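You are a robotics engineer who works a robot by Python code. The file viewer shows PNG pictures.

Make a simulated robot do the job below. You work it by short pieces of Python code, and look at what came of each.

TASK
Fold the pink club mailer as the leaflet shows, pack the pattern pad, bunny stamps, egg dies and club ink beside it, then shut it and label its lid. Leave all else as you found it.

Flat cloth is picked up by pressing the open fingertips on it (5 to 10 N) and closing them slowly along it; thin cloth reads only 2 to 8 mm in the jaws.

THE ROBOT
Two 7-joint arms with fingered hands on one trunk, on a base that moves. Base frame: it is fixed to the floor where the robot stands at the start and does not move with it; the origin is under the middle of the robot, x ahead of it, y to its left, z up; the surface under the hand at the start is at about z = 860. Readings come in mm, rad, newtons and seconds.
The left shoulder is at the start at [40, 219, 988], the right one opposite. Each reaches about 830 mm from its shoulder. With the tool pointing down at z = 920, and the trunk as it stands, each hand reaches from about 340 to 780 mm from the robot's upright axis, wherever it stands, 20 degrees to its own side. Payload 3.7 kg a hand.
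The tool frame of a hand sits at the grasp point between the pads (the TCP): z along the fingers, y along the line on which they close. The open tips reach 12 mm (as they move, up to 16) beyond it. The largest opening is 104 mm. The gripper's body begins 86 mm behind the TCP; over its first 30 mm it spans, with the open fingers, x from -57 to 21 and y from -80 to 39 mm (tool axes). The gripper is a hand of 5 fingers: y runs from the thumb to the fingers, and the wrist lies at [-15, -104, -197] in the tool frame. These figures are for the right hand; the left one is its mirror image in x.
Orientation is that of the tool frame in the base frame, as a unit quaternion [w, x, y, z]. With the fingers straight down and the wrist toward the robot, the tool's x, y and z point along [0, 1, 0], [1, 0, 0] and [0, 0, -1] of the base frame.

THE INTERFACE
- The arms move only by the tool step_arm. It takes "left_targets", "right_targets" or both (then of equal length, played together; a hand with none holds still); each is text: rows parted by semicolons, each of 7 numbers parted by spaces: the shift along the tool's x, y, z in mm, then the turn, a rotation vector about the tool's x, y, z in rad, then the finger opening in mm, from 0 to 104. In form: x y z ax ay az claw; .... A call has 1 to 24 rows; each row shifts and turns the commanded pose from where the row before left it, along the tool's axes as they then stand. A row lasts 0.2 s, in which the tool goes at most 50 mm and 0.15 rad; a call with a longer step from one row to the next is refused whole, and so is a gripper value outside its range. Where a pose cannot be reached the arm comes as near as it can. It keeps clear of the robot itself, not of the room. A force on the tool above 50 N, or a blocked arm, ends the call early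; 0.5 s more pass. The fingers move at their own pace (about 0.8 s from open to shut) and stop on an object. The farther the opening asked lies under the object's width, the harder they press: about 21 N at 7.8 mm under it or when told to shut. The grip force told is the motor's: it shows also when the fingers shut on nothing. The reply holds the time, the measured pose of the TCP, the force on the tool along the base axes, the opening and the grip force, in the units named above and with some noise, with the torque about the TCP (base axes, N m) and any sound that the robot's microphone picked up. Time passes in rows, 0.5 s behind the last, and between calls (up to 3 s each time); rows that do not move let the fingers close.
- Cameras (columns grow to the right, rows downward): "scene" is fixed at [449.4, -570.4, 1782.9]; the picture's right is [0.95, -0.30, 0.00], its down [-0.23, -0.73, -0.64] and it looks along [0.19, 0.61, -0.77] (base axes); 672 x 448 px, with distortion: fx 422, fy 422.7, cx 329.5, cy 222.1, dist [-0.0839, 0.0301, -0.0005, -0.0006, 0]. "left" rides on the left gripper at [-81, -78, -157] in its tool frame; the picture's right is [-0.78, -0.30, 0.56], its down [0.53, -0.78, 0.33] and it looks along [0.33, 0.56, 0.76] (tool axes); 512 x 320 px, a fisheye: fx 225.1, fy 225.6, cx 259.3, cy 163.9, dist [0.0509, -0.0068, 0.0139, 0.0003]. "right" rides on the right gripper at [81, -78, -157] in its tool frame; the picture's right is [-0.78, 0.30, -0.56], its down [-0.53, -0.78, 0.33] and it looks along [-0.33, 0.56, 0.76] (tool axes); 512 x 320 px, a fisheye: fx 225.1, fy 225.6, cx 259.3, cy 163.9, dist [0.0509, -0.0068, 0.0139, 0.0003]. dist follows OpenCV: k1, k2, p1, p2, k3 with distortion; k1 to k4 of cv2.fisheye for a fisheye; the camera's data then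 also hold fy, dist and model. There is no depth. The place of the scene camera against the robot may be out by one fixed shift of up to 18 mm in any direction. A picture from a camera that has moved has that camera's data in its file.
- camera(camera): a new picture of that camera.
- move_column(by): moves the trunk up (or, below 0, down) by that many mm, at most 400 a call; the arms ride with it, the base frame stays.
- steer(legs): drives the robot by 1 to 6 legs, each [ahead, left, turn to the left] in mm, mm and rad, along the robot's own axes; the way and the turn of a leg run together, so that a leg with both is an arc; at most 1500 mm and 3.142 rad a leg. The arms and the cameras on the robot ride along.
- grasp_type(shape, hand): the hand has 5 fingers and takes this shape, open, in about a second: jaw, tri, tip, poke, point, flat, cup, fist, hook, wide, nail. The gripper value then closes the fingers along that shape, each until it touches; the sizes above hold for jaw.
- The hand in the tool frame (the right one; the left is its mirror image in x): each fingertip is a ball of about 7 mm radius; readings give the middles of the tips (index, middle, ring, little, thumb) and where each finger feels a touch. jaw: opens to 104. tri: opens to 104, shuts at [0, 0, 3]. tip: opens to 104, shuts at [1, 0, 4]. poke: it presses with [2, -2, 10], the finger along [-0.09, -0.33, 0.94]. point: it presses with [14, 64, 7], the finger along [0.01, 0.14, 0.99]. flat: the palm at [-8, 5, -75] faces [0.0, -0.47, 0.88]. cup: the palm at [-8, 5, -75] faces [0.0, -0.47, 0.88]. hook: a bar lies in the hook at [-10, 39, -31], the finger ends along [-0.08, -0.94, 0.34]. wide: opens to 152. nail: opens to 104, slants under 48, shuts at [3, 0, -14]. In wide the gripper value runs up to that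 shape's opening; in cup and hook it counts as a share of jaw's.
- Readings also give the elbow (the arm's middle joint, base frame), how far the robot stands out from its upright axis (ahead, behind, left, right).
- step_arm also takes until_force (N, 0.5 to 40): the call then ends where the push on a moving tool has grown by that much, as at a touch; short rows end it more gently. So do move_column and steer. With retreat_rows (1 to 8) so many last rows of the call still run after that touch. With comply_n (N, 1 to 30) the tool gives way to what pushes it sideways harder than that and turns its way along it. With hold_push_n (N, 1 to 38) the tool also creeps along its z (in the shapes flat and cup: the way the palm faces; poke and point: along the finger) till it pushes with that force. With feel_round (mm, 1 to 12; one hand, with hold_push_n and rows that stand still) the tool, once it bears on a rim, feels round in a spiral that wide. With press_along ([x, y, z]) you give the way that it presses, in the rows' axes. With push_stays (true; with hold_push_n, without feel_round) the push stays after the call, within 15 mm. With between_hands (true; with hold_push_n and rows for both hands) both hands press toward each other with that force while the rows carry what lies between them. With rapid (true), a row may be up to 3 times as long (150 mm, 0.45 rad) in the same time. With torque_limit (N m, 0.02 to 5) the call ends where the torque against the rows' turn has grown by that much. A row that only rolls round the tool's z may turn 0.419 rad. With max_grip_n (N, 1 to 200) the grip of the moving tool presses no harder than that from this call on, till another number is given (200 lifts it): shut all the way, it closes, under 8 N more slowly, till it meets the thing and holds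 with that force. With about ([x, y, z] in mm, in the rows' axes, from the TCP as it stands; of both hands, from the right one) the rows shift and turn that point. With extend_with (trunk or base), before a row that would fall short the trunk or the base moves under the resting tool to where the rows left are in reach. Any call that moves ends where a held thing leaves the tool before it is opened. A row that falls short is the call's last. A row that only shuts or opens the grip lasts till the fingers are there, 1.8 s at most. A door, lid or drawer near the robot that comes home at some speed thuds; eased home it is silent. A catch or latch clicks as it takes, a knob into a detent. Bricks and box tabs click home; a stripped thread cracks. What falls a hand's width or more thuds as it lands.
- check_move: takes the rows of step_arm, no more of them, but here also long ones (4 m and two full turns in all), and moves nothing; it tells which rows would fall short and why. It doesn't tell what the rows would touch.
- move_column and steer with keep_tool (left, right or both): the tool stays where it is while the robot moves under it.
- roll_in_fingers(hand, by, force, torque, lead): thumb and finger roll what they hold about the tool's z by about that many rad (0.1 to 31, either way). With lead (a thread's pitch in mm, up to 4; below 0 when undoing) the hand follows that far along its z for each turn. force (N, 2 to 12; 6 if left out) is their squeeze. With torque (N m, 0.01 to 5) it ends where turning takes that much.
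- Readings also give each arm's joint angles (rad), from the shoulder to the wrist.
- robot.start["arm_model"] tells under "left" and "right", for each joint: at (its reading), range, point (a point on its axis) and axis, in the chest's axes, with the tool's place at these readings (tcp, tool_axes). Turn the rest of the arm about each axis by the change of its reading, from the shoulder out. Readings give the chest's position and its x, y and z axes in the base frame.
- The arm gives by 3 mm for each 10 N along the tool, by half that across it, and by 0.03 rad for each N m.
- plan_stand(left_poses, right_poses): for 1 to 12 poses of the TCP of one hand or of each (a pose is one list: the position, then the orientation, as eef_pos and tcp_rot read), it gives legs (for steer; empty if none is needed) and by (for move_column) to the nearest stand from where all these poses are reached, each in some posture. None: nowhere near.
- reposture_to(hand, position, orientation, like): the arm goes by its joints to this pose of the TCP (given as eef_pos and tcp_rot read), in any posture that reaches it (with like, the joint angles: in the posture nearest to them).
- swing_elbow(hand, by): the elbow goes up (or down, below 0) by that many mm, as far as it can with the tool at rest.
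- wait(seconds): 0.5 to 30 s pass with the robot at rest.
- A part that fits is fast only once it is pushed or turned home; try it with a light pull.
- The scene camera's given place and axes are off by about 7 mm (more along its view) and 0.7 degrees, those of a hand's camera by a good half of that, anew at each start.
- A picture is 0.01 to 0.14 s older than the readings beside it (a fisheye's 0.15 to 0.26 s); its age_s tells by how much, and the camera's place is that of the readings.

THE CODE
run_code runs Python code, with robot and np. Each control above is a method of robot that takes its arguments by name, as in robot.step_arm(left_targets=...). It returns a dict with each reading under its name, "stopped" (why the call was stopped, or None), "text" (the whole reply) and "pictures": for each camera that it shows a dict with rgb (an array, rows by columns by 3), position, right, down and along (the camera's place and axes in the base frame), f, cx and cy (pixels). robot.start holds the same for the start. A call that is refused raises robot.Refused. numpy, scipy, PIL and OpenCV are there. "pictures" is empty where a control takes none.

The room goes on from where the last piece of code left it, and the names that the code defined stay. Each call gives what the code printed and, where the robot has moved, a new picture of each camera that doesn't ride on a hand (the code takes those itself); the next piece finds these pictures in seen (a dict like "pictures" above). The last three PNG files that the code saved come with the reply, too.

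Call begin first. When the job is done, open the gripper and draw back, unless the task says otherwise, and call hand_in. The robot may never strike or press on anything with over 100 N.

Request:
begin()

```text
The code runs in /workdir/runs/start0.
t: 0.0
left_eef_pos: [336.3, 351.1, 1063.2]
left_tcp_rot: [0.0, 0.707, 0.707, -0.001]
left_contact_force: [0.7, -0.5, 0.2]
left_moment: [-0.02, -0.01, 0.0]
left_gripper_width: 103.5
left_grasp_force: 0.1
left_shape: jaw
left_fingertips: [[-5.8, 57.7, 3.4], [10.9, 59.6, 3.7], [28.7, 60.7, -0.9], [43.1, 57.3, -19.6], [-0.4, -59.1, 1.5]]
left_joint angles: [0.354, 2.033, 0.367, 1.998, 1.991, -1.429, 0.55]
left_elbow: [5.9, 498.8, 1132.3]
right_eef_pos: [418.4, 80.2, 1051.4]
right_tcp_rot: [0.001, 0.707, 0.707, -0.001]
right_contact_force: [-0.3, 0.4, 0.0]
right_moment: [0.01, 0.0, 0.04]
right_gripper_width: 103.5
right_grasp_force: 0.1
right_shape: jaw
right_fingertips: [[5.6, 58.1, 2.7], [-11.1, 58.9, 4.3], [-28.4, 58.7, -0.3], [-42.6, 57.2, -18.6], [-0.5, -58.6, 2.5]]
right_joint angles: [2.161, 0.056, -1.358, 1.504, -1.641, 1.775, -1.705]
right_elbow: [301.7, -219.2, 1169.6]
trunk travel left (down, up): [-225.0, 246.0]
robot x, y, heading: [7.0, 1.5, 0.003]
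stands out: [494.0, 428.0, 580.0, 278.0]
chest position: [1.2, 2.1, 988.8]
chest axes: [[1.0, 0.0, -0.0002], [0.0, 1.0, -0.0021], [0.0002, 0.0021, 1.0]]
at 0 s; pictures: scene
```

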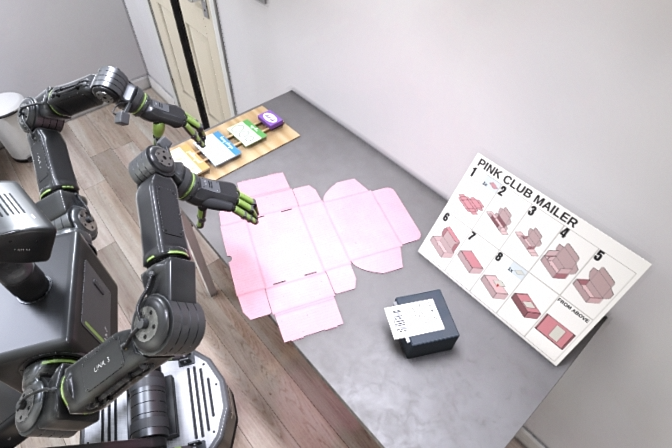

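```python
import cv2, json
from PIL import Image
print(robot.start.keys())
print({k:v for k,v in robot.start.items() if k not in ('pictures','text')})
pics={}
for c in ['scene','left','right']:
    r=robot.camera(camera=c)
    p=r['pictures'][c]; pics[c]=p
    print(c,{k:v for k,v in p.items() if k!='rgb'})
    im=Image.fromarray(p['rgb']); 
    im.resize((im.width*2,im.height*2),Image.LANCZOS).save(c+'.png')
```

```text
dict_keys(['stopped', 'text', 't', 'left_eef_pos', 'left_tcp_rot', 'left_contact_force', 'left_moment', 'left_gripper_width', 'left_grasp_force', 'left_shape', 'left_fingertips', 'left_joint angles', 'left_elbow', 'right_eef_pos', 'right_tcp_rot', 'right_contact_force', 'right_moment', 'right_gripper_width', 'right_grasp_force', 'right_shape', 'right_fingertips', 'right_joint angles', 'right_elbow', 'trunk travel left (down, up)', 'robot x, y, heading', 'stands out', 'chest position', 'chest axes', 'pictures', 'arm_model'])
{'stopped': None, 't': 0.0, 'left_eef_pos': [336.3, 351.1, 1063.2], 'left_tcp_rot': [0.0, 0.707, 0.707, -0.001], 'left_contact_force': [0.7, -0.5, 0.2], 'left_moment': [-0.02, -0.01, 0.0], 'left_gripper_width': 103.5, 'left_grasp_force': 0.1, 'left_shape': 'jaw', 'left_fingertips': [[-5.8, 57.7, 3.4], [10.9, 59.6, 3.7], [28.7, 60.7, -0.9], [43.1, 57.3, -19.6], [-0.4, -59.1, 1.5]], 'left_joint angles': [0.354, 2.033, 0.367, 1.998, 1.991, -1.429, 0.55], 'left_elbow': [5.9, 498.8, 1132.3], 'right_eef_pos': [418.4, 80.2, 1051.4], 'right_tcp_rot': [0.001, 0.707, 0.707, -0.001], 'right_contact_force': [-0.3, 0.4, 0.0], 'right_moment': [0.01, 0.0, 0.04], 'right_gripper_width': 103.5, 'right_grasp_force': 0.1, 'right_shape': 'jaw', 'right_fingertips': [[5.6, 58.1, 2.7], [-11.1, 58.9, 4.3], [-28.4, 58.7, -0.3], [-42.6, 57.2, -18.6], [-0.5, -58.6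, 2.5]], 'right_joint angles': [2.161, 0.056, -1.358, 1.504, -1.641, 1.775, -1.705], 'right_elbow': [301.7, -219.2, 1169.6], 'trunk travel left (down, up)': [-225.0, 246.0], 'robot x, y, heading': [7.0, 1.5, 0.003], 'stands out': [494.0, 428.0, 580.0, 278.0], 'chest position': [1.2, 2.1, 988.8], 'chest axes': [[1.0, 0.0, -0.0002], [0.0, 1.0, -0.0021], [0.0002, 0.0021, 1.0]], 'arm_model': {'left': {'at': [0.35395, 2.03331, 0.36739, 1.99875, 1.99177, -1.42908, 0.55013], 'range': [[-1.15192, 2.96706], [-0.40143, 2.56563], [-2.56563, 2.56563], [0.03491, 2.51327], [-2.86234, 2.86234], [-2.00713, 2.00713], [-3.00197, 3.00197]], 'point': [[39.8, 148.6, 0.9], [39.8, 217.1, 1.0], [25.1, 302.2, 41.0], [6.0, 497.5, 146.9], [80.6, 463.9, 196.6], [231.8, 360.7, 275.1], [264.9, 360.8, 231.1]], 'axis': [[0.0, -1.0, -0.0021], [0.9379, -0.0007, 0.3468], [0.1547, -0.8941, -0.4203], [0.6265, 0.4178, -0.658], [-0.7592, 0.518, -0.394], [-0.4169, -0.8519, -0.3169], [-0.6021, -0.0024, 0.7984]], 'slides': [False, False, False, False, False, False, False], 'tcp': [336.3, 346.3, 77.8], 'tool_axes': [[-0.0006, 1.0, 0.0025], [1.0, 0.0006, 0.0003], [0.0003, 0.0025, -1.0]]}, 'right': {'at': [2.16142, 0.05672, -1.35839, 1.50517, -1.64061, 1.77483, -1.70536], 'range': [[-1.15192, 2.96706], [-0.40143, 2.56563], [-2.56563, 2.56563], [0.03491, 2.51327], [-2.86234, 2.86234], [-2.00713, 2.00713], [-3.00197, 3.00197]], 'point': [[39.8, -152.7, 0.3], [39.8, -221.2, 0.1], [118.7, -226.7, 53.1], [301.3, -220.0, 180.7], [316.4, -131.6, 214.4], [313.0, 61.5, 262.9], [346.1, 61.6, 219.0]], 'axis': [[0.0, -1.0, -0.0021], [0.5571, 0.0017, -0.8304], [0.8291, -0.0578, 0.5561], [-0.5545, -0.2121, 0.8047], [-0.017, 0.9697, 0.2439], [-0.7913, 0.1361, -0.5961], [0.6019, 0.0025, -0.7985]], 'slides': [False, False, False, False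, False, False, False], 'tcp': [417.5, 77.1, 65.8], 'tool_axes': [[0.0001, 1.0, 0.0032], [1.0, -0.0001, 0.0002], [0.0002, 0.0032, -1.0]]}}}
scene {'position': array([ 449.4, -570.4, 1782.9]), 'right': array([ 0.9535, -0.3013,  0.    ]), 'down': array([-0.231 , -0.7311, -0.642 ]), 'along': array([ 0.1934,  0.6122, -0.7667]), 'f': 422.0, 'cx': 329.5, 'cy': 222.1, 'fy': 422.7, 'dist': array([-0.0839,  0.0301, -0.0005, -0.0006,  0.    ]), 'model': 'radial', 'age_s': 0.104}
left {'position': array([ 258.1,  269.9, 1220.3]), 'right': array([-0.2954, -0.7763, -0.5569]), 'down': array([-0.7768,  0.5344, -0.333 ]), 'along': array([ 0.5562,  0.3343, -0.7608]), 'f': 225.1, 'cx': 259.3, 'cy': 163.9, 'fy': 225.6, 'dist': array([ 0.0509, -0.0068,  0.0139,  0.0003]), 'model': 'fisheye', 'age_s': 0.216}
right {'position': array([ 340.6,  163.1, 1208.5]), 'right': array([ 0.2975, -0.775 ,  0.5576]), 'down': array([-0.7763, -0.5364, -0.3313]), 'along': array([ 0.5558, -0.3343, -0.7611]), 'f': 225.1, 'cx': 259.3, 'cy': 163.9, 'fy': 225.6, 'dist': array([ 0.0509, -0.0068,  0.0139,  0.0003]), 'model': 'fisheye', 'age_s': 0.216}
at 0 s; pictures: scene.png, left.png, right.png
```

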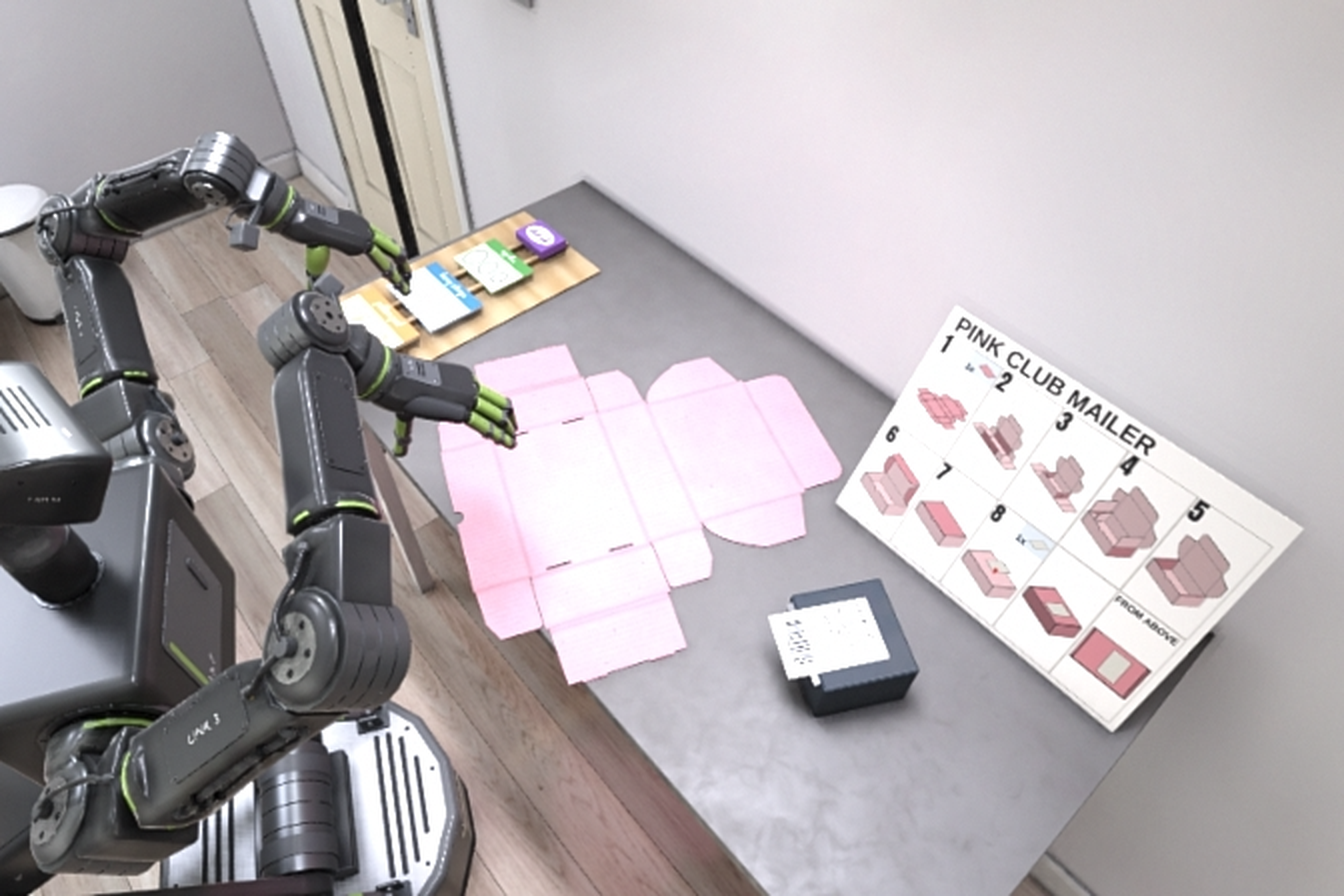

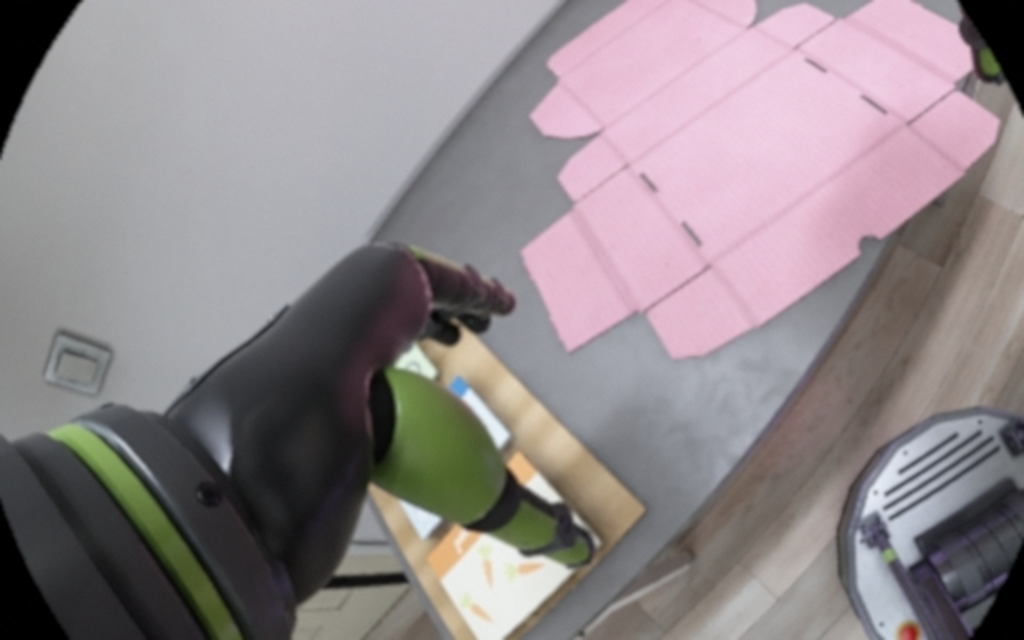

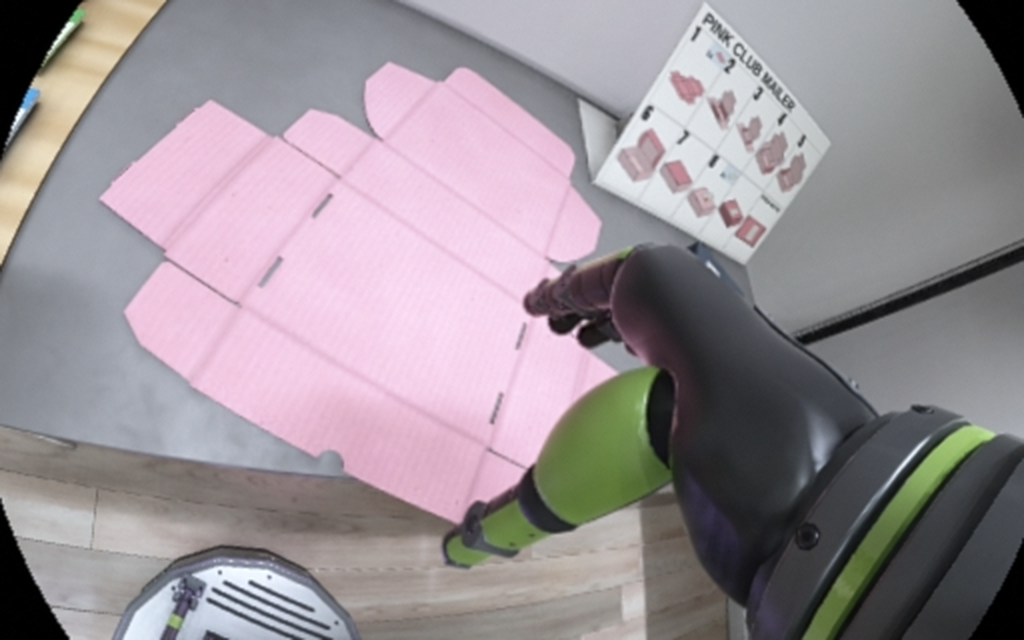

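```python
from scipy.spatial.transform import Rotation as Rot
np.set_printoptions(precision=1,suppress=True,linewidth=150)
def KD(p):
    K=np.array([[p['f'],0,p['cx']],[0,p['fy'],p['cy']],[0,0,1.]]); return K,np.array(p['dist'],float)
def camR(p): return np.stack([p['right'],p['down'],p['along']],1)
def proj(p,X):
    X=np.atleast_2d(np.array(X,float)); Xc=(X-p['position'])@camR(p); K,D=KD(p)
    if p['model']=='fisheye':
        r=np.hypot(Xc[:,0],Xc[:,1]); th=np.arctan2(r,Xc[:,2])
        td=th*(1+D[0]*th**2+D[1]*th**4+D[2]*th**6+D[3]*th**8)
        s=td/np.maximum(r,1e-9)
        return np.stack([K[0,0]*Xc[:,0]*s+K[0,2],K[1,1]*Xc[:,1]*s+K[1,2]],1)
    x=Xc[:,0]/Xc[:,2];y=Xc[:,1]/Xc[:,2];r2=x*x+y*y
    k=1+D[0]*r2+D[1]*r2*r2+D[4]*r2**3
    xd=x*k+2*D[2]*x*y+D[3]*(r2+2*x*x); yd=y*k+D[2]*(r2+2*y*y)+2*D[3]*x*y
    return np.stack([K[0,0]*xd+K[0,2],K[1,1]*yd+K[1,2]],1)
def ray(p,uv):
    uv=np.atleast_2d(np.array(uv,float));K,D=KD(p)
    if p['model']=='fisheye':
        x=(uv[:,0]-K[0,2])/K[0,0];y=(uv[:,1]-K[1,2])/K[1,1];td=np.hypot(x,y);th=td.copy()
        for _ in range(20):
            f=th*(1+D[0]*th**2+D[1]*th**4+D[2]*th**6+D[3]*th**8)-td
            df=1+3*D[0]*th**2+5*D[1]*th**4+7*D[2]*th**6+9*D[3]*th**8
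            th-=f/df
        s=np.sin(th)/np.maximum(td,1e-9); d=np.stack([x*s,y*s,np.cos(th)],1)
    else:
        n=cv2.undistortPoints(uv.reshape(-1,1,2),K,D).reshape(-1,2); d=np.c_[n,np.ones(len(n))]
    d=d@camR(p).T
    return d/np.linalg.norm(d,axis=1,keepdims=True)
def onz(p,uv,z=860):
    d=ray(p,uv); t=(z-p['position'][2])/d[:,2]; return p['position']+d*t[:,None]
def tri(obs):
    A=np.zeros((3,3));b=np.zeros(3)
    for p,uv in obs:
        d=ray(p,uv)[0];M=np.eye(3)-np.outer(d,d);A+=M;b+=M@p['position']
    X=np.linalg.solve(A,b)
    return X,[np.round(proj(p,X)[0]-uv,1) for p,uv in obs]
def warp(p,O,U,V,w,h):
    # O origin(top-left), U,V mm per px vectors
    jj,ii=np.meshgrid(np.arange(w),np.arange(h))
    X=np.array(O)+jj.reshape(-1,1)*np.array(U)+ii.reshape(-1,1)*np.array(V)
    uv=proj(p,X).astype(np.float32).reshape(h,w,2)
    return cv2.remap(p['rgb'],uv[...,0],uv[...,1],cv2.INTER_CUBIC)
def top(p,x0,x1,y0,y1,z=860,s=1.5,grid=50):
    # picture: up=+x, left=+y
    w=int((y1-y0)*s);h=int((x1-x0)*s)
    im=warp(p,[x1,y1,z],[0,-1/s,0],[-1/s,0,0],w,h).copy()
    if grid:
        for x in range(int(np.ceil(x0/grid))*grid,int(x1)+1,grid):
            r=int((x1-x)*s); cv2.line(im,(0,r),(8,r),(255,0,0),1); cv2.putText(im,str(x),(10,r+4),0,0.4,(255,0,0),1)
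            for y in range(int(np.ceil(y0/grid))*grid,int(y1)+1,grid):
                cv2.drawMarker(im,(int((y1-y)*s),r),(0,0,255),cv2.MARKER_CROSS,5,1)
        for y in range(int(np.ceil(y0/grid))*grid,int(y1)+1,grid):
            c=int((y1-y)*s); cv2.putText(im,str(y),(c-12,12),0,0.4,(255,0,0),1)
    return im
def save(im,n,s=1):
    im=Image.fromarray(np.ascontiguousarray(im))
    if s!=1: im=im.resize((int(im.width*s),int(im.height*s)),Image.LANCZOS)
    im.save(n+'.png')
def cam(c): return robot.camera(camera=c)['pictures'][c]
P0=dict(pics)
save(top(P0['scene'],250,1000,-700,750,s=1),'t1')
save(top(P0['right'],280,900,-300,400,s=1.5),'t2')
save(P0['scene']['rgb'][140:380,410:660],'t3',5)
```

```text
at 0 s; pictures: t1.png, t2.png, t3.png
```

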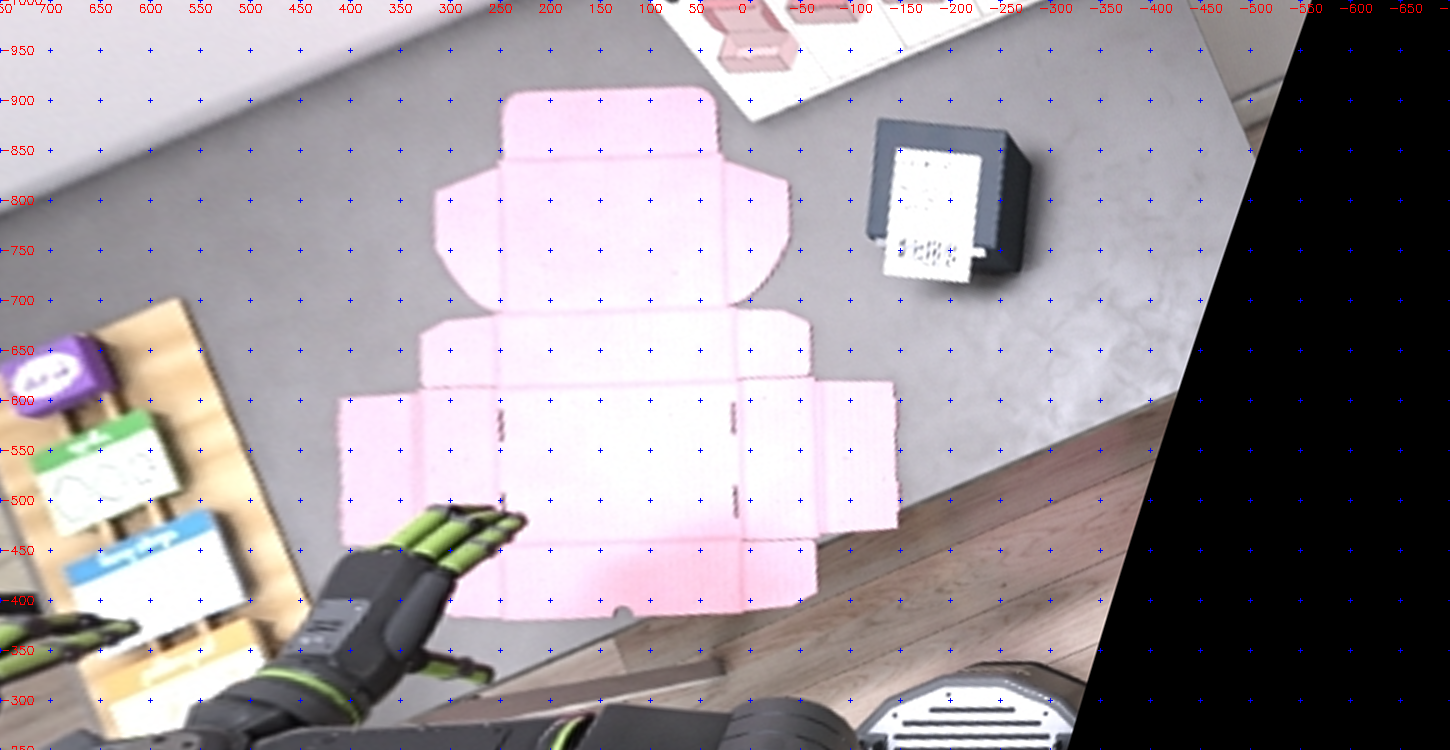

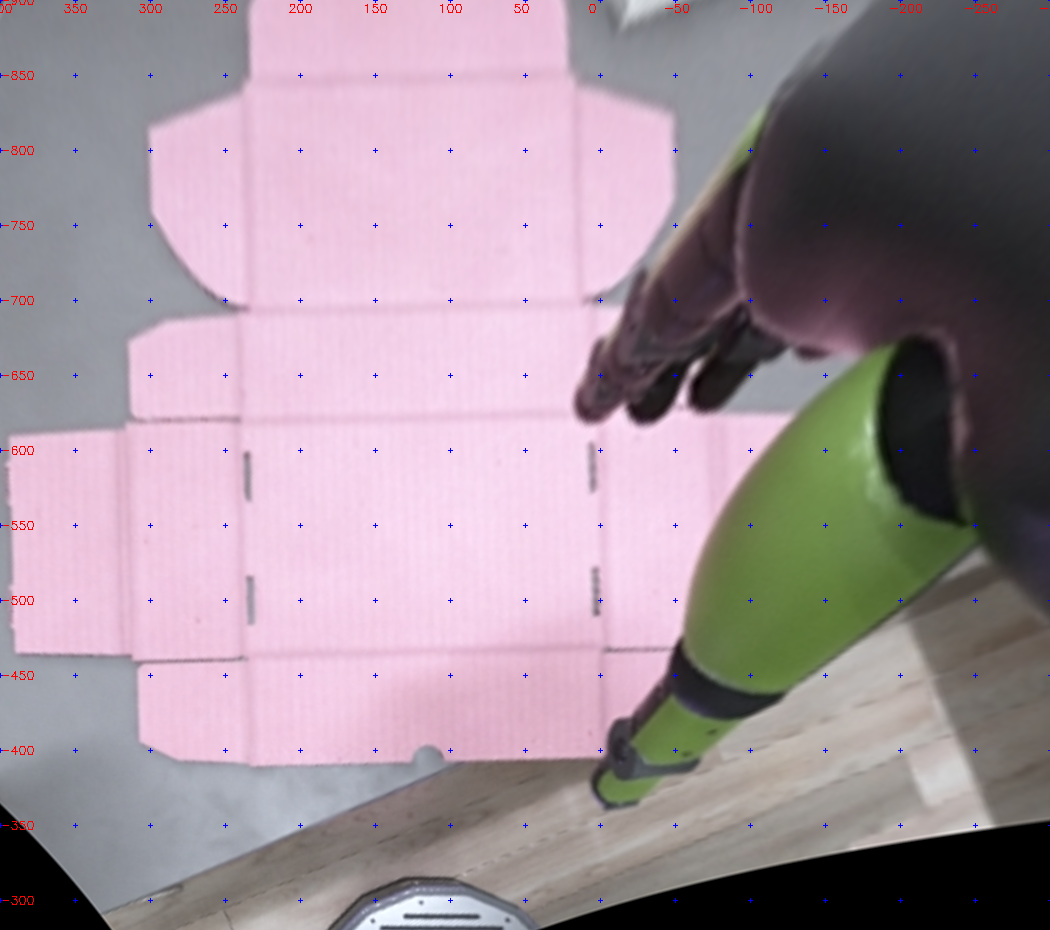

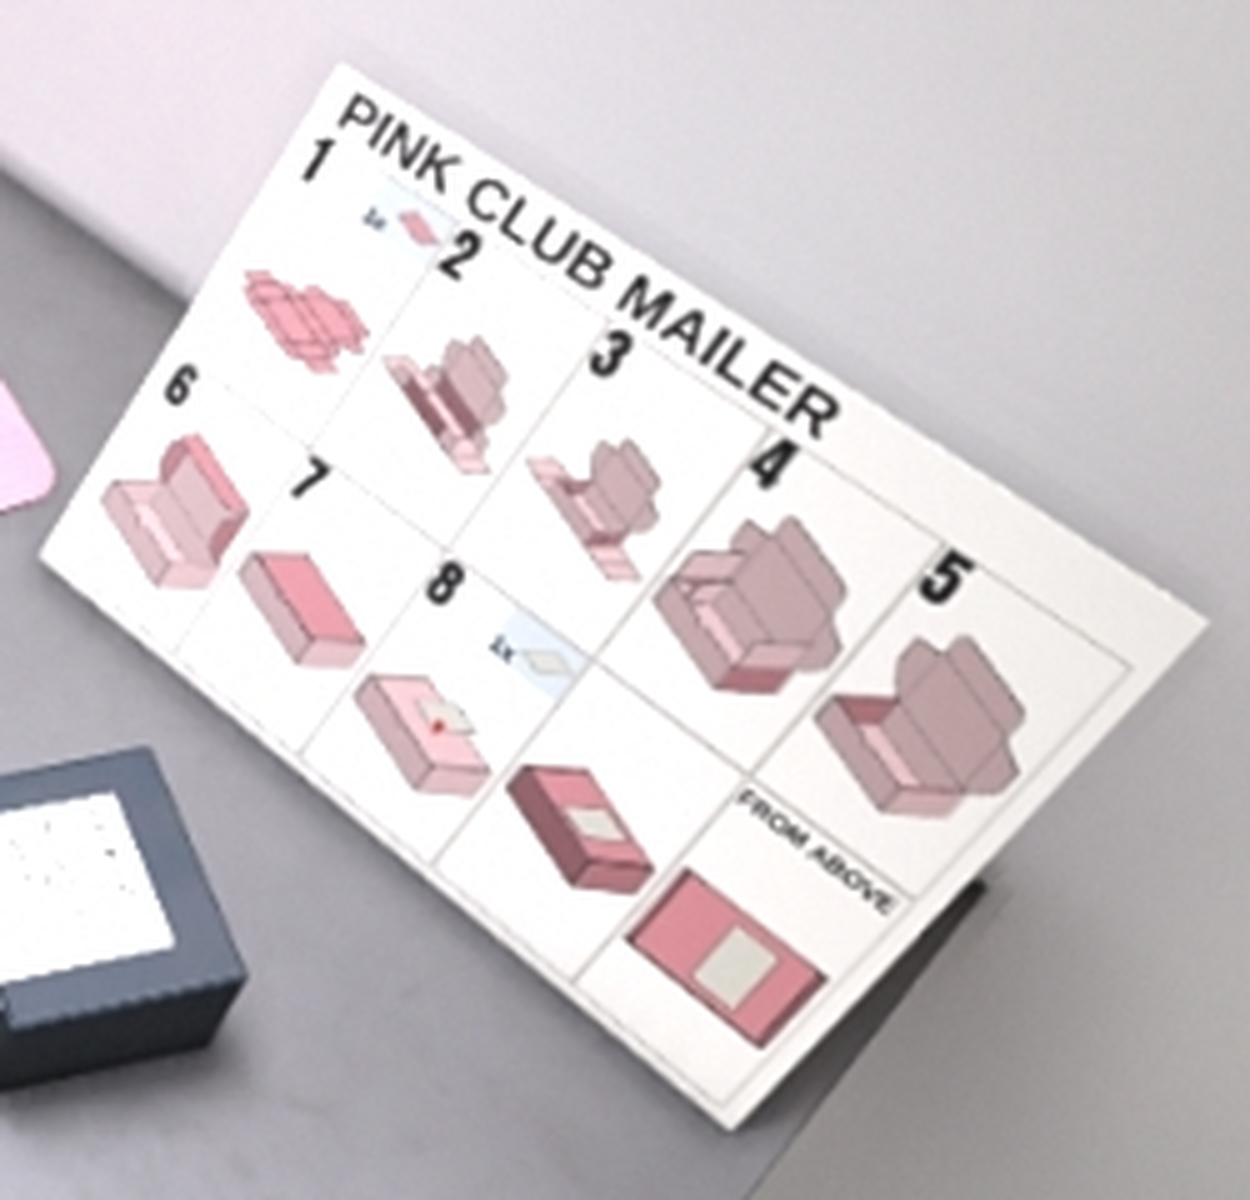

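```python
S=dict(robot.start)
def q2R(q): return Rot.from_quat([q[1],q[2],q[3],q[0]]).as_matrix()
def R2q(R):
    q=Rot.from_matrix(R).as_quat(); return [float(q[3]),float(q[0]),float(q[1]),float(q[2])]
def upd(r):
    global S
    for k,v in r.items():
        if k!='pictures': S[k]=v
    return r
def pose(h): return np.array(S[h+'_eef_pos'],float), q2R(S[h+'_tcp_rot'])
RD=np.array([[0,1,0],[1,0,0],[0,0,-1.]]).T
def rv(ax,deg): 
    ax=np.array({'x':[1,0,0],'y':[0,1,0],'z':[0,0,1]}.get(ax,ax) if isinstance(ax,str) else ax,float)
    return Rot.from_rotvec(ax/np.linalg.norm(ax)*np.radians(deg)).as_matrix()
def ori(yaw=0,pitch=0,roll=0):
    # from fingers-down: roll about base x, pitch (+ = fingers forward), then yaw about z
    return rv('z',yaw)@rv('y',-pitch)@rv('x',roll)@RD
GR={'left':104.,'right':104.}
def nsteps(p0,R0,p1,R1,v,w):
    a=np.linalg.norm(Rot.from_matrix(R0.T@R1).as_rotvec())
    return max(1,int(np.ceil(np.linalg.norm(p1-p0)/v)),int(np.ceil(a/w)))
def interp(p0,R0,p1,R1,n):
    r=Rot.from_matrix(R0.T@R1).as_rotvec()
    return [(p0+(p1-p0)*i/n,R0@Rot.from_rotvec(r*i/n).as_matrix()) for i in range(1,n+1)]
def rows(p0,R0,path,g):
    out=[]
    for i,(p,R) in enumerate(path):
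        d=R0.T@(p-p0); r=Rot.from_matrix(R0.T@R).as_rotvec()
        gg=g[i] if hasattr(g,'__len__') else g
        out.append('%.3f %.3f %.3f %.5f %.5f %.5f %.1f'%(*d,*r,gg)); p0,R0=p,R
    return out
def st(h=None):
    for hh in ([h] if h else ['left','right']):
        p,R=pose(hh)
        print(hh[0].upper(),p,'z',np.round(R[:,2],2).tolist(),'y',np.round(R[:,1],2).tolist(),'F',S[hh+'_contact_force'],'w',S[hh+'_gripper_width'],'gf',S[hh+'_grasp_force'],'elb',S[hh+'_elbow'])
def extra(r):
    known=('t:','left_','right_','trunk travel','robot x','stands out','chest ')
    t=[l for l in r['text'].split('\n') if not l.startswith(known)]
    if t: print('  >>',' | '.join(t))
def runpaths(paths,g=None,quiet=False,**kw):
    # paths: dict hand-> list of (p,R), starts from measured pose
    rw={}
    for h,pa in paths.items():
        gg=GR[h] if (g is None or h not in g) else g[h]
        rw[h]=rows(*pose(h),pa,gg); GR[h]=gg[-1] if hasattr(gg,'__len__') else gg
    n=len(next(iter(rw.values())))
    for i in range(0,n,24):
        r=upd(robot.step_arm(**{h+'_targets':'; '.join(rw[h][i:i+24]) for h in rw},**kw))
        extra(r)
        if r['stopped']: 
            print('  STOPPED',r['stopped']); break
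    if not quiet:
        for h in paths: st(h)
    return r
def mkpath(h,wps,v=35,w=0.12):
    p0,R0=pose(h);pa=[]
    for wp in wps:
        p1,R1=wp
        p1=p0 if p1 is None else np.array(p1,float); R1=R0 if R1 is None else R1
        pa+=interp(p0,R0,p1,R1,nsteps(p0,R0,p1,R1,v,w)); p0,R0=p1,R1
    return pa
def go(h,p=None,R=None,g=None,v=35,w=0.12,**kw):
    return runpaths({h:mkpath(h,[(p,R)],v,w)},None if g is None else {h:g},**kw)
def via(h,wps,g=None,v=35,w=0.12,**kw):
    return runpaths({h:mkpath(h,wps,v,w)},None if g is None else {h:g},**kw)
def chk(h,wps):
    p0,R0=pose(h)
    pa=[(np.array(p,float),R) for p,R in wps]
    r=robot.check_move(**{h+'_targets':'; '.join(rows(p0,R0,pa,GR[h]))})
    print(r['text']); return r
r=chk('right',[([560,-100,1150],ori(-20,20)),([700,-200,1130],ori(-10,20))])
print(r.keys())
```

```text
every row is in reach
right fingertips at the last pose, as now bent (base frame): [[755.0, -204.0, 1148.0], [753.0, -221.0, 1147.0], [749.0, -237.0, 1151.0], [738.0, -251.0, 1168.0], [645.0, -191.0, 1109.0]]
dict_keys(['stopped', 'text', 'every row is in reach', 'right fingertips at the last pose, as now bent (base frame)', 'pictures'])
at 0 s; pictures: scene
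```

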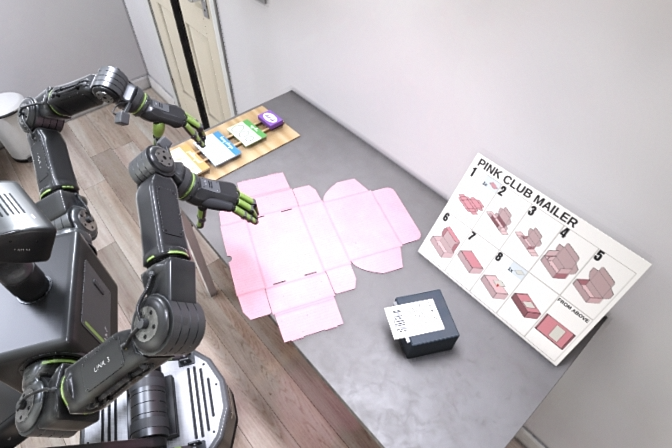

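```python
for a,b in [((478,153),(353,1.5)),((651,264),(415,72)),((418,251),(297,91)),((557,365),(372,132))]:
    print(tri([(P0['scene'],np.array(a)),(P0['right'],np.array(b))]))
via('right',[([560,-100,1150],ori(-20,20)),([720,-260,1130],ori(-10,20))])
p=cam('right'); save(p['rgb'],'a',2.5); PL1=p
```

```text
(array([1012. ,   44.1, 1128.9]), [array([-0.1,  1.6]), array([ 0.2, -1.4])])
(array([1176.9, -339.9, 1126.1]), [array([-0.6,  1.8]), array([ 0.2, -0.9])])
(array([872.6, -12.4, 871.9]), [array([-0.3,  0.8]), array([ 0.1, -0.8])])
(array([1040.6, -397.6,  869.2]), [array([-0.5,  0.9]), array([ 0.1, -0.6])])
  >> right joints allow a turn about the tool's z of: [0.524, -0.175]
R [ 721.5 -260.4 1127.3] z [0.33, -0.06, -0.94] y [0.93, -0.16, 0.34] F [0.3, 0.1, 0.0] w 103.6 gf 0.0 elb [304.0, -308.3, 1139.5]
at 4 s; pictures: scene, a.png
```

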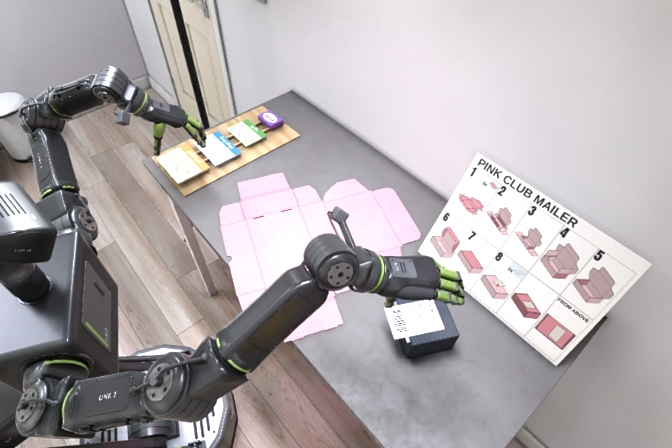

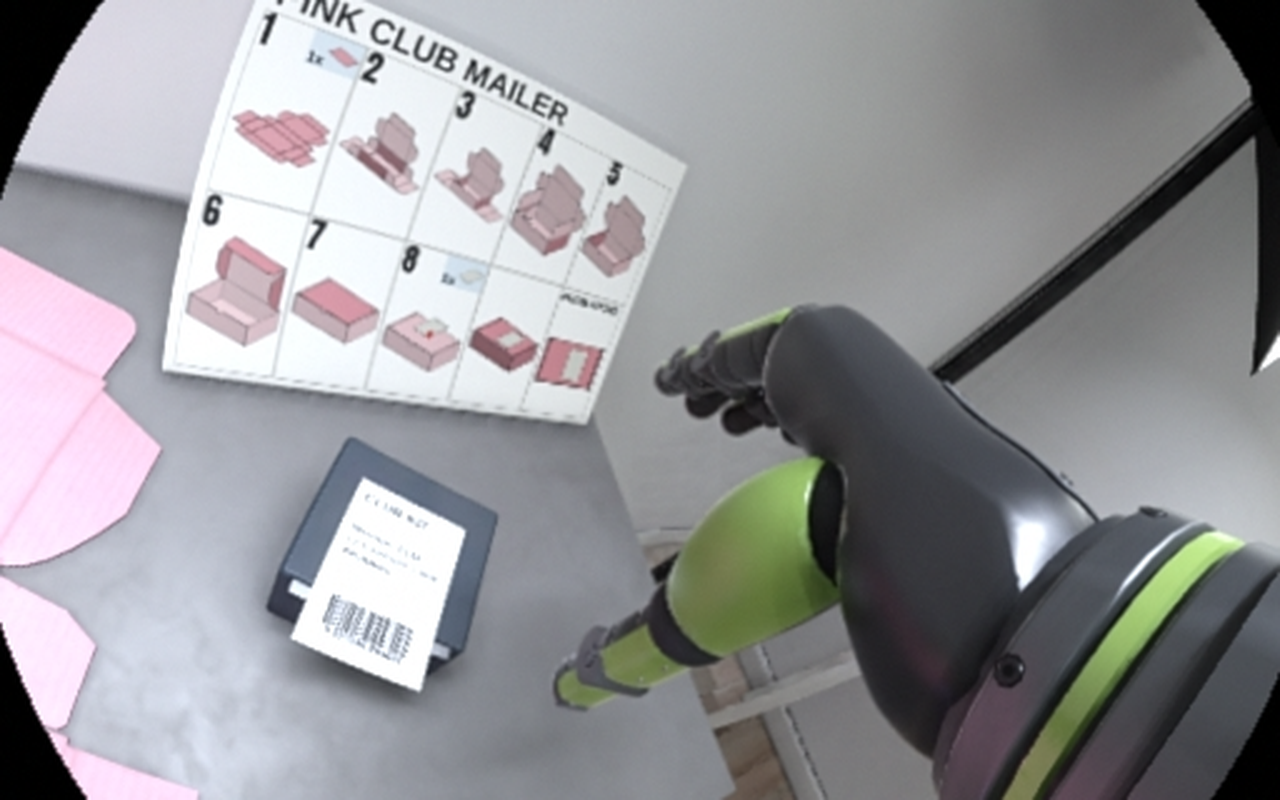

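```python
TL=np.array([1012,44.1,1128.9]);TR=np.array([1176.9,-339.9,1126.1]);BL=np.array([872.6,-12.4,871.9])
def avg(c,n=4):
    ps=[cam(c) for _ in range(n)]; p=dict(ps[-1]); p['rgb']=np.mean([q['rgb'] for q in ps],0).astype(np.uint8); return p
p=avg('right'); PL1=p
W,H=1500,1070
save(warp(p,TL,(TR-TL)/W,(BL-TL)/H,W,H),'a')
ps=avg('scene',6); PS1=ps
save(warp(ps,TL,(TR-TL)/W,(BL-TL)/H,W,H),'b')
save(top(ps,150,800,350,850,z=875,s=2),'c')
```

```text
at 4 s; pictures: a.png, b.png, c.png
```

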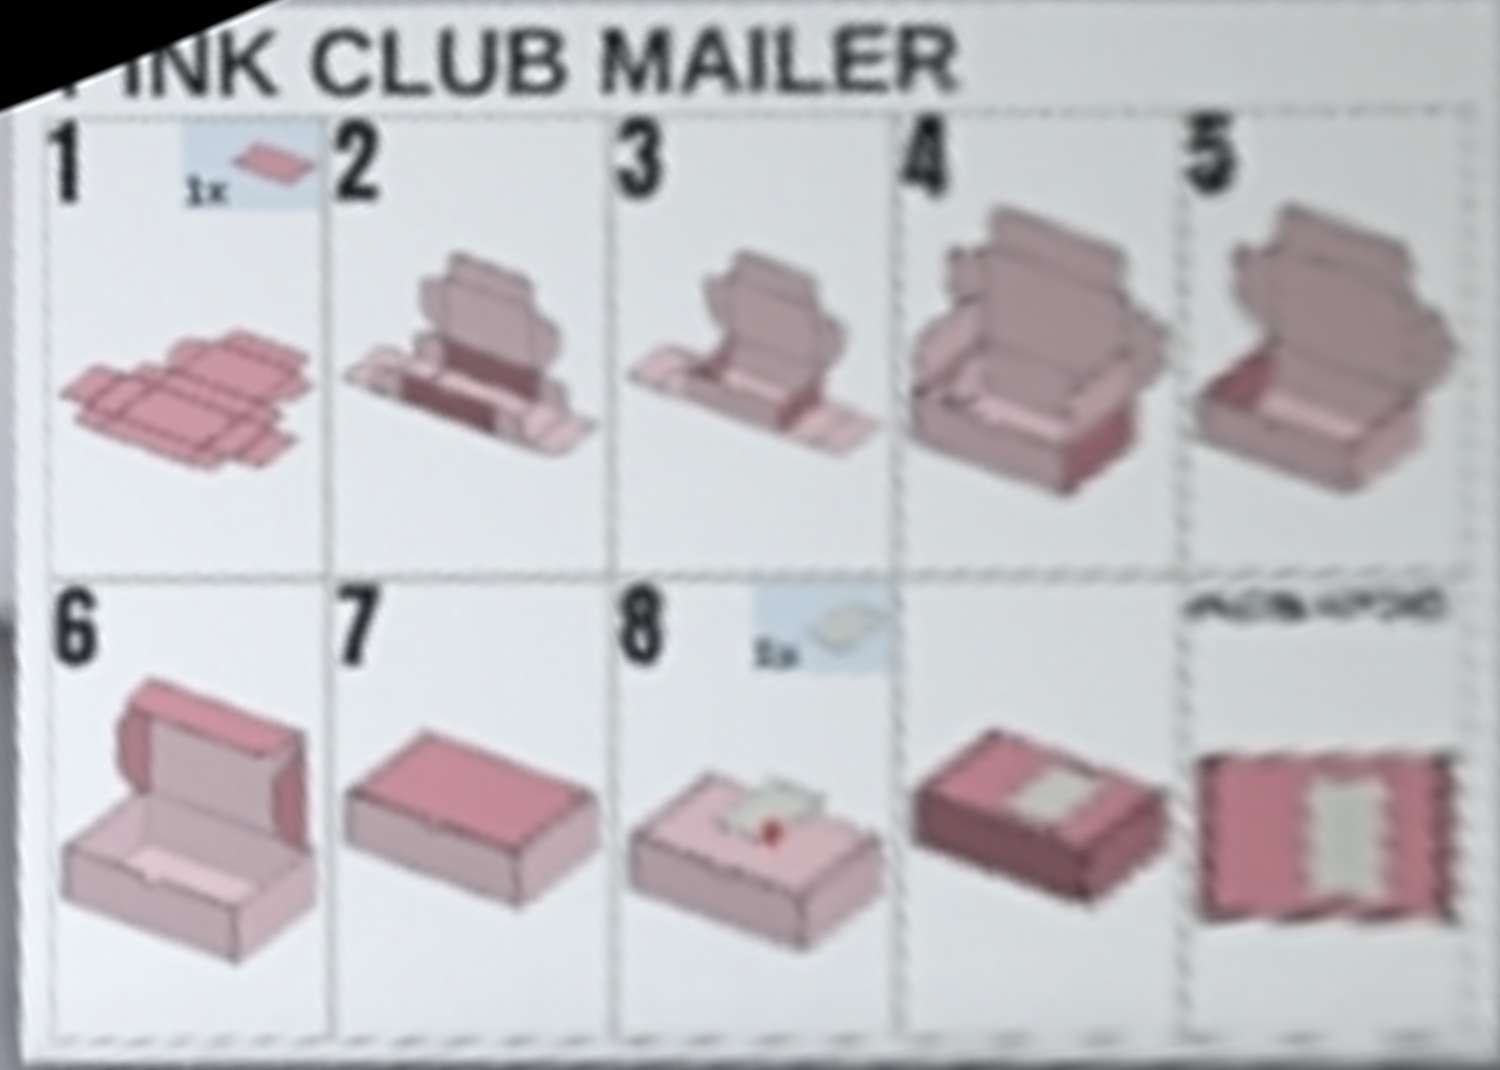

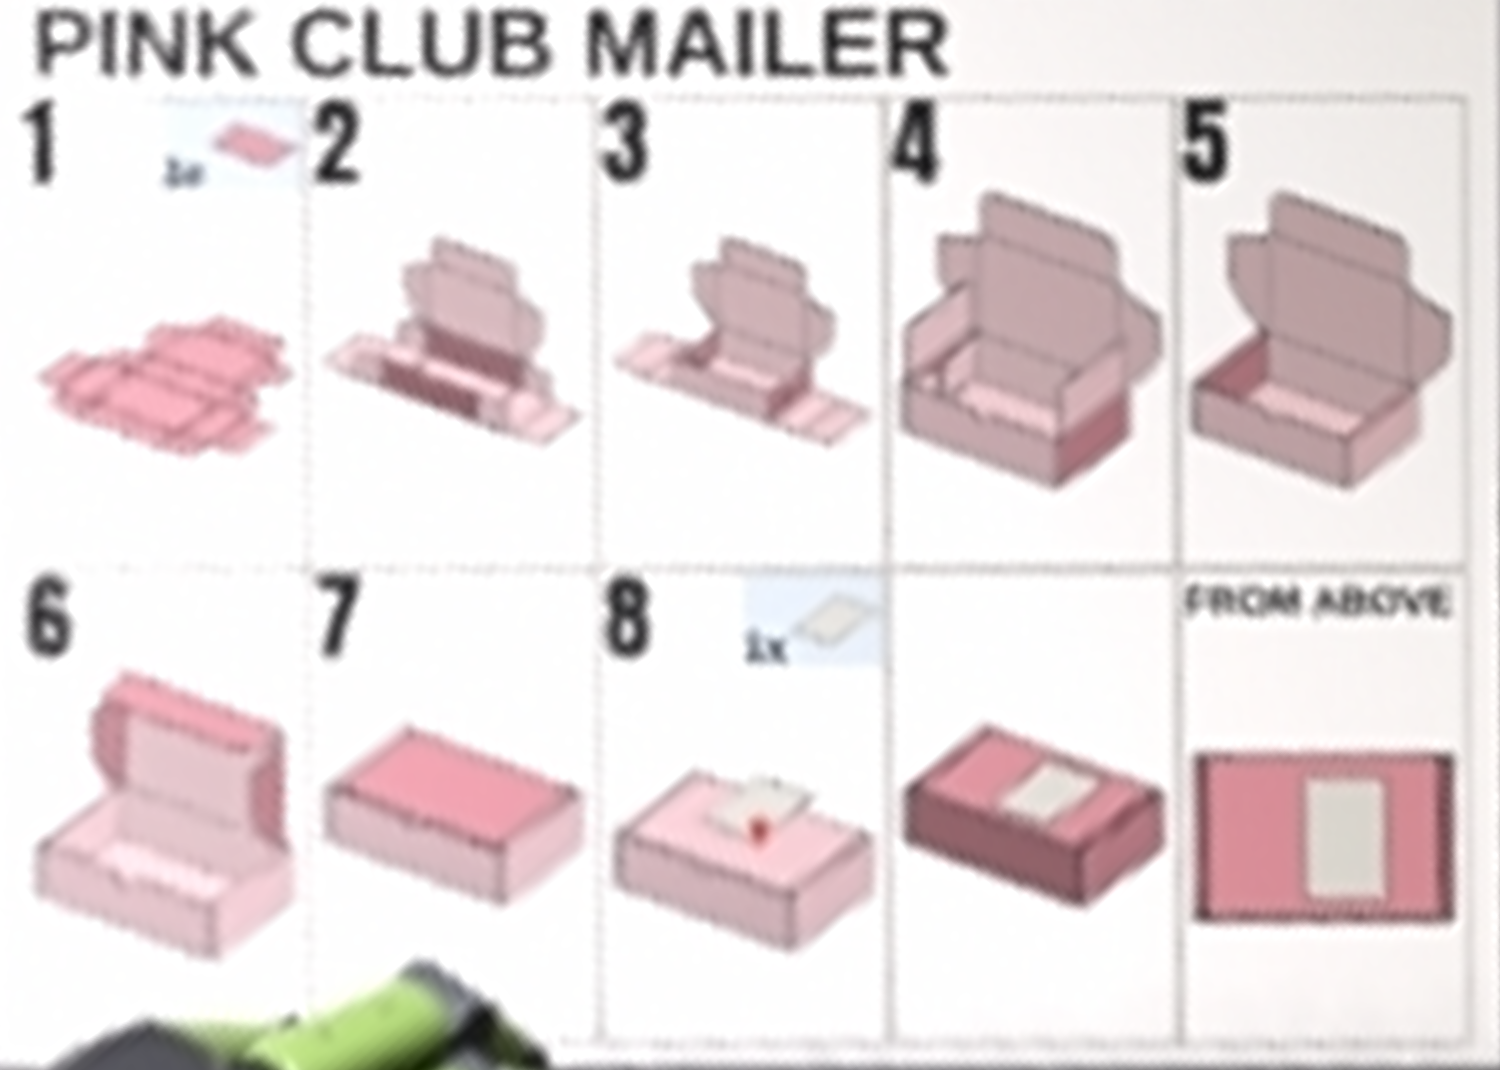

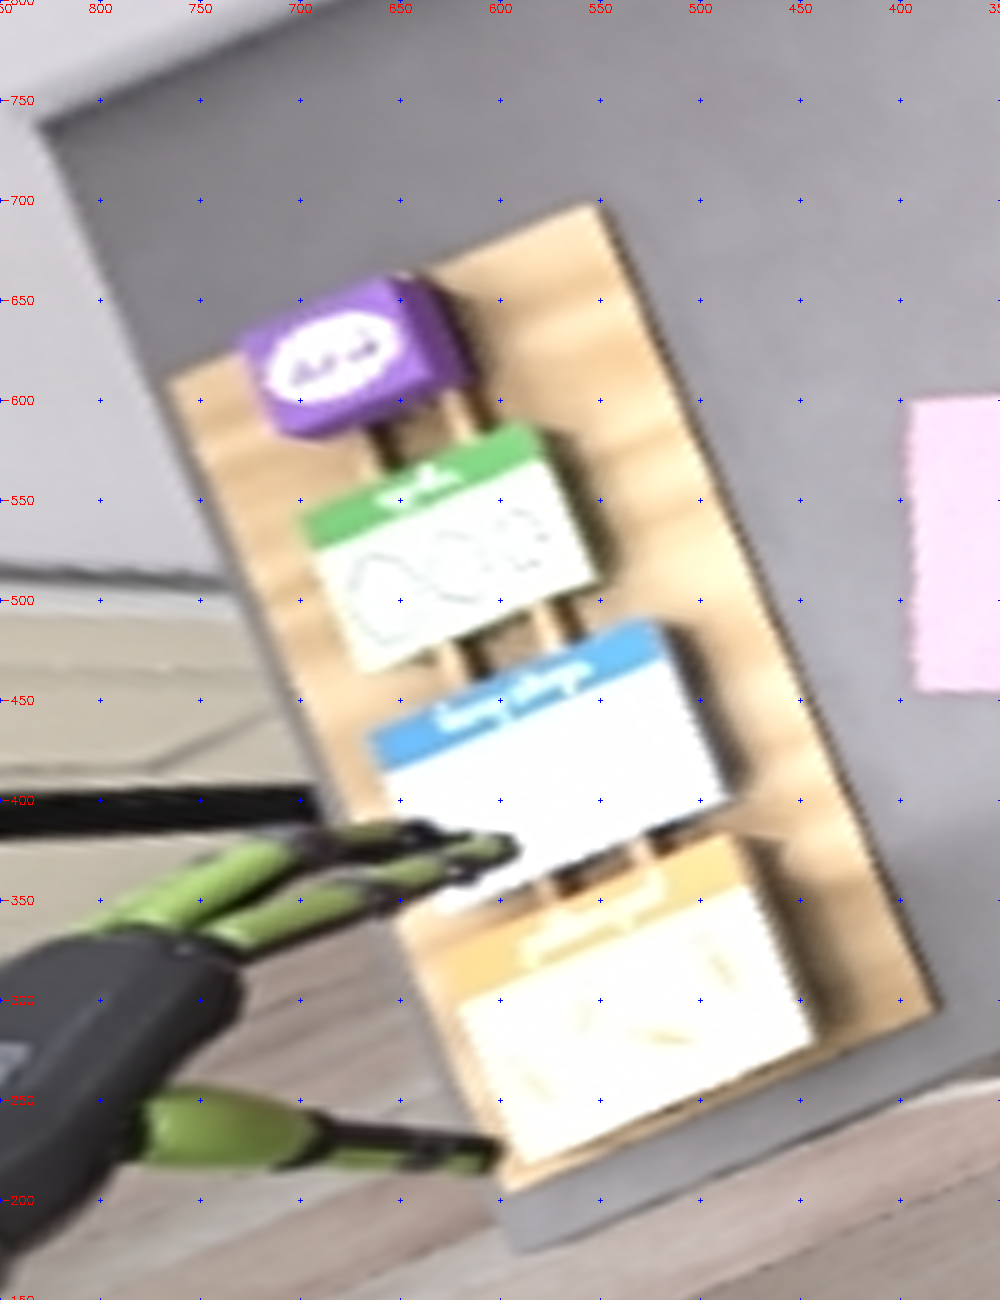

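```python
AM=robot.start['arm_model']
def fk(h,q,chest=None):
    m=AM[h]; T=np.eye(4); pts=[];axs=[]
    for i in range(7):
        a=np.array(m['axis'][i]);a=a/np.linalg.norm(a);p=np.array(m['point'][i])
        pts.append(T[:3,:3]@p+T[:3,3]);axs.append(T[:3,:3]@a)
        R=Rot.from_rotvec(a*(q[i]-m['at'][i])).as_matrix()
        Ti=np.eye(4);Ti[:3,:3]=R;Ti[:3,3]=p-R@p;T=T@Ti
    p=T[:3,:3]@np.array(m['tcp'])+T[:3,3];R=T[:3,:3]@np.array(m['tool_axes']).T
    if chest is None: c,C=np.array(S['chest position']),np.array(S['chest axes']).T
    else: c,C=chest
    return c+C@p,C@R,np.array(pts)@C.T+c,np.array(axs)@C.T
print(fk('right',S['right_joint angles'])[:3],pose('right'))
V=[]
go('right',[560,-60,1000],ori(10,0))
p=avg('right',3);V.append(p);save(p['rgb'],'a',2.5)
go('left',[500,400,1000],ori(-10,0))
p=avg('left',3);V.append(p);save(p['rgb'],'b',2.5)
```

```text
(array([ 720.1, -262.3, 1127.6]), array([[ 0.2,  0.9,  0.3],
       [ 1. , -0.2, -0.1],
       [ 0. ,  0.3, -0.9]]), array([[  39.7, -151.6,  987.5],
       [  39.7, -220.1,  987.4],
       [ 117.2, -252.7, 1032. ],
       [ 304.2, -309.9, 1138.9],
       [ 387.6, -303.5, 1185.6],
       [ 555.3, -249. , 1278.2],
       [ 600.5, -256.9, 1247.9]])) (array([ 721.5, -260.4, 1127.3]), array([[ 0.2,  0.9,  0.3],
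       [ 1. , -0.2, -0.1],
       [ 0. ,  0.3, -0.9]]))
  >> right joints allow a turn about the tool's z of: [1.571, -0.524]
R [ 557.9  -62.3 1000.9] z [0.01, -0.0, -1.0] y [0.98, 0.17, 0.01] F [-0.1, 0.3, -0.9] w 103.6 gf 0.1 elb [303.8, -333.0, 1124.1]
  >> left joints allow a turn about the tool's z of: [1.396, -2.094]
L [ 500.2  401.2 1002.1] z [-0.0, -0.0, -1.0] y [0.98, -0.18, 0.0] F [0.5, 0.3, 0.6] w 103.9 gf 0.0 elb [114.8, 482.3, 1150.4]
at 9 s; pictures: scene, a.png, b.png
```

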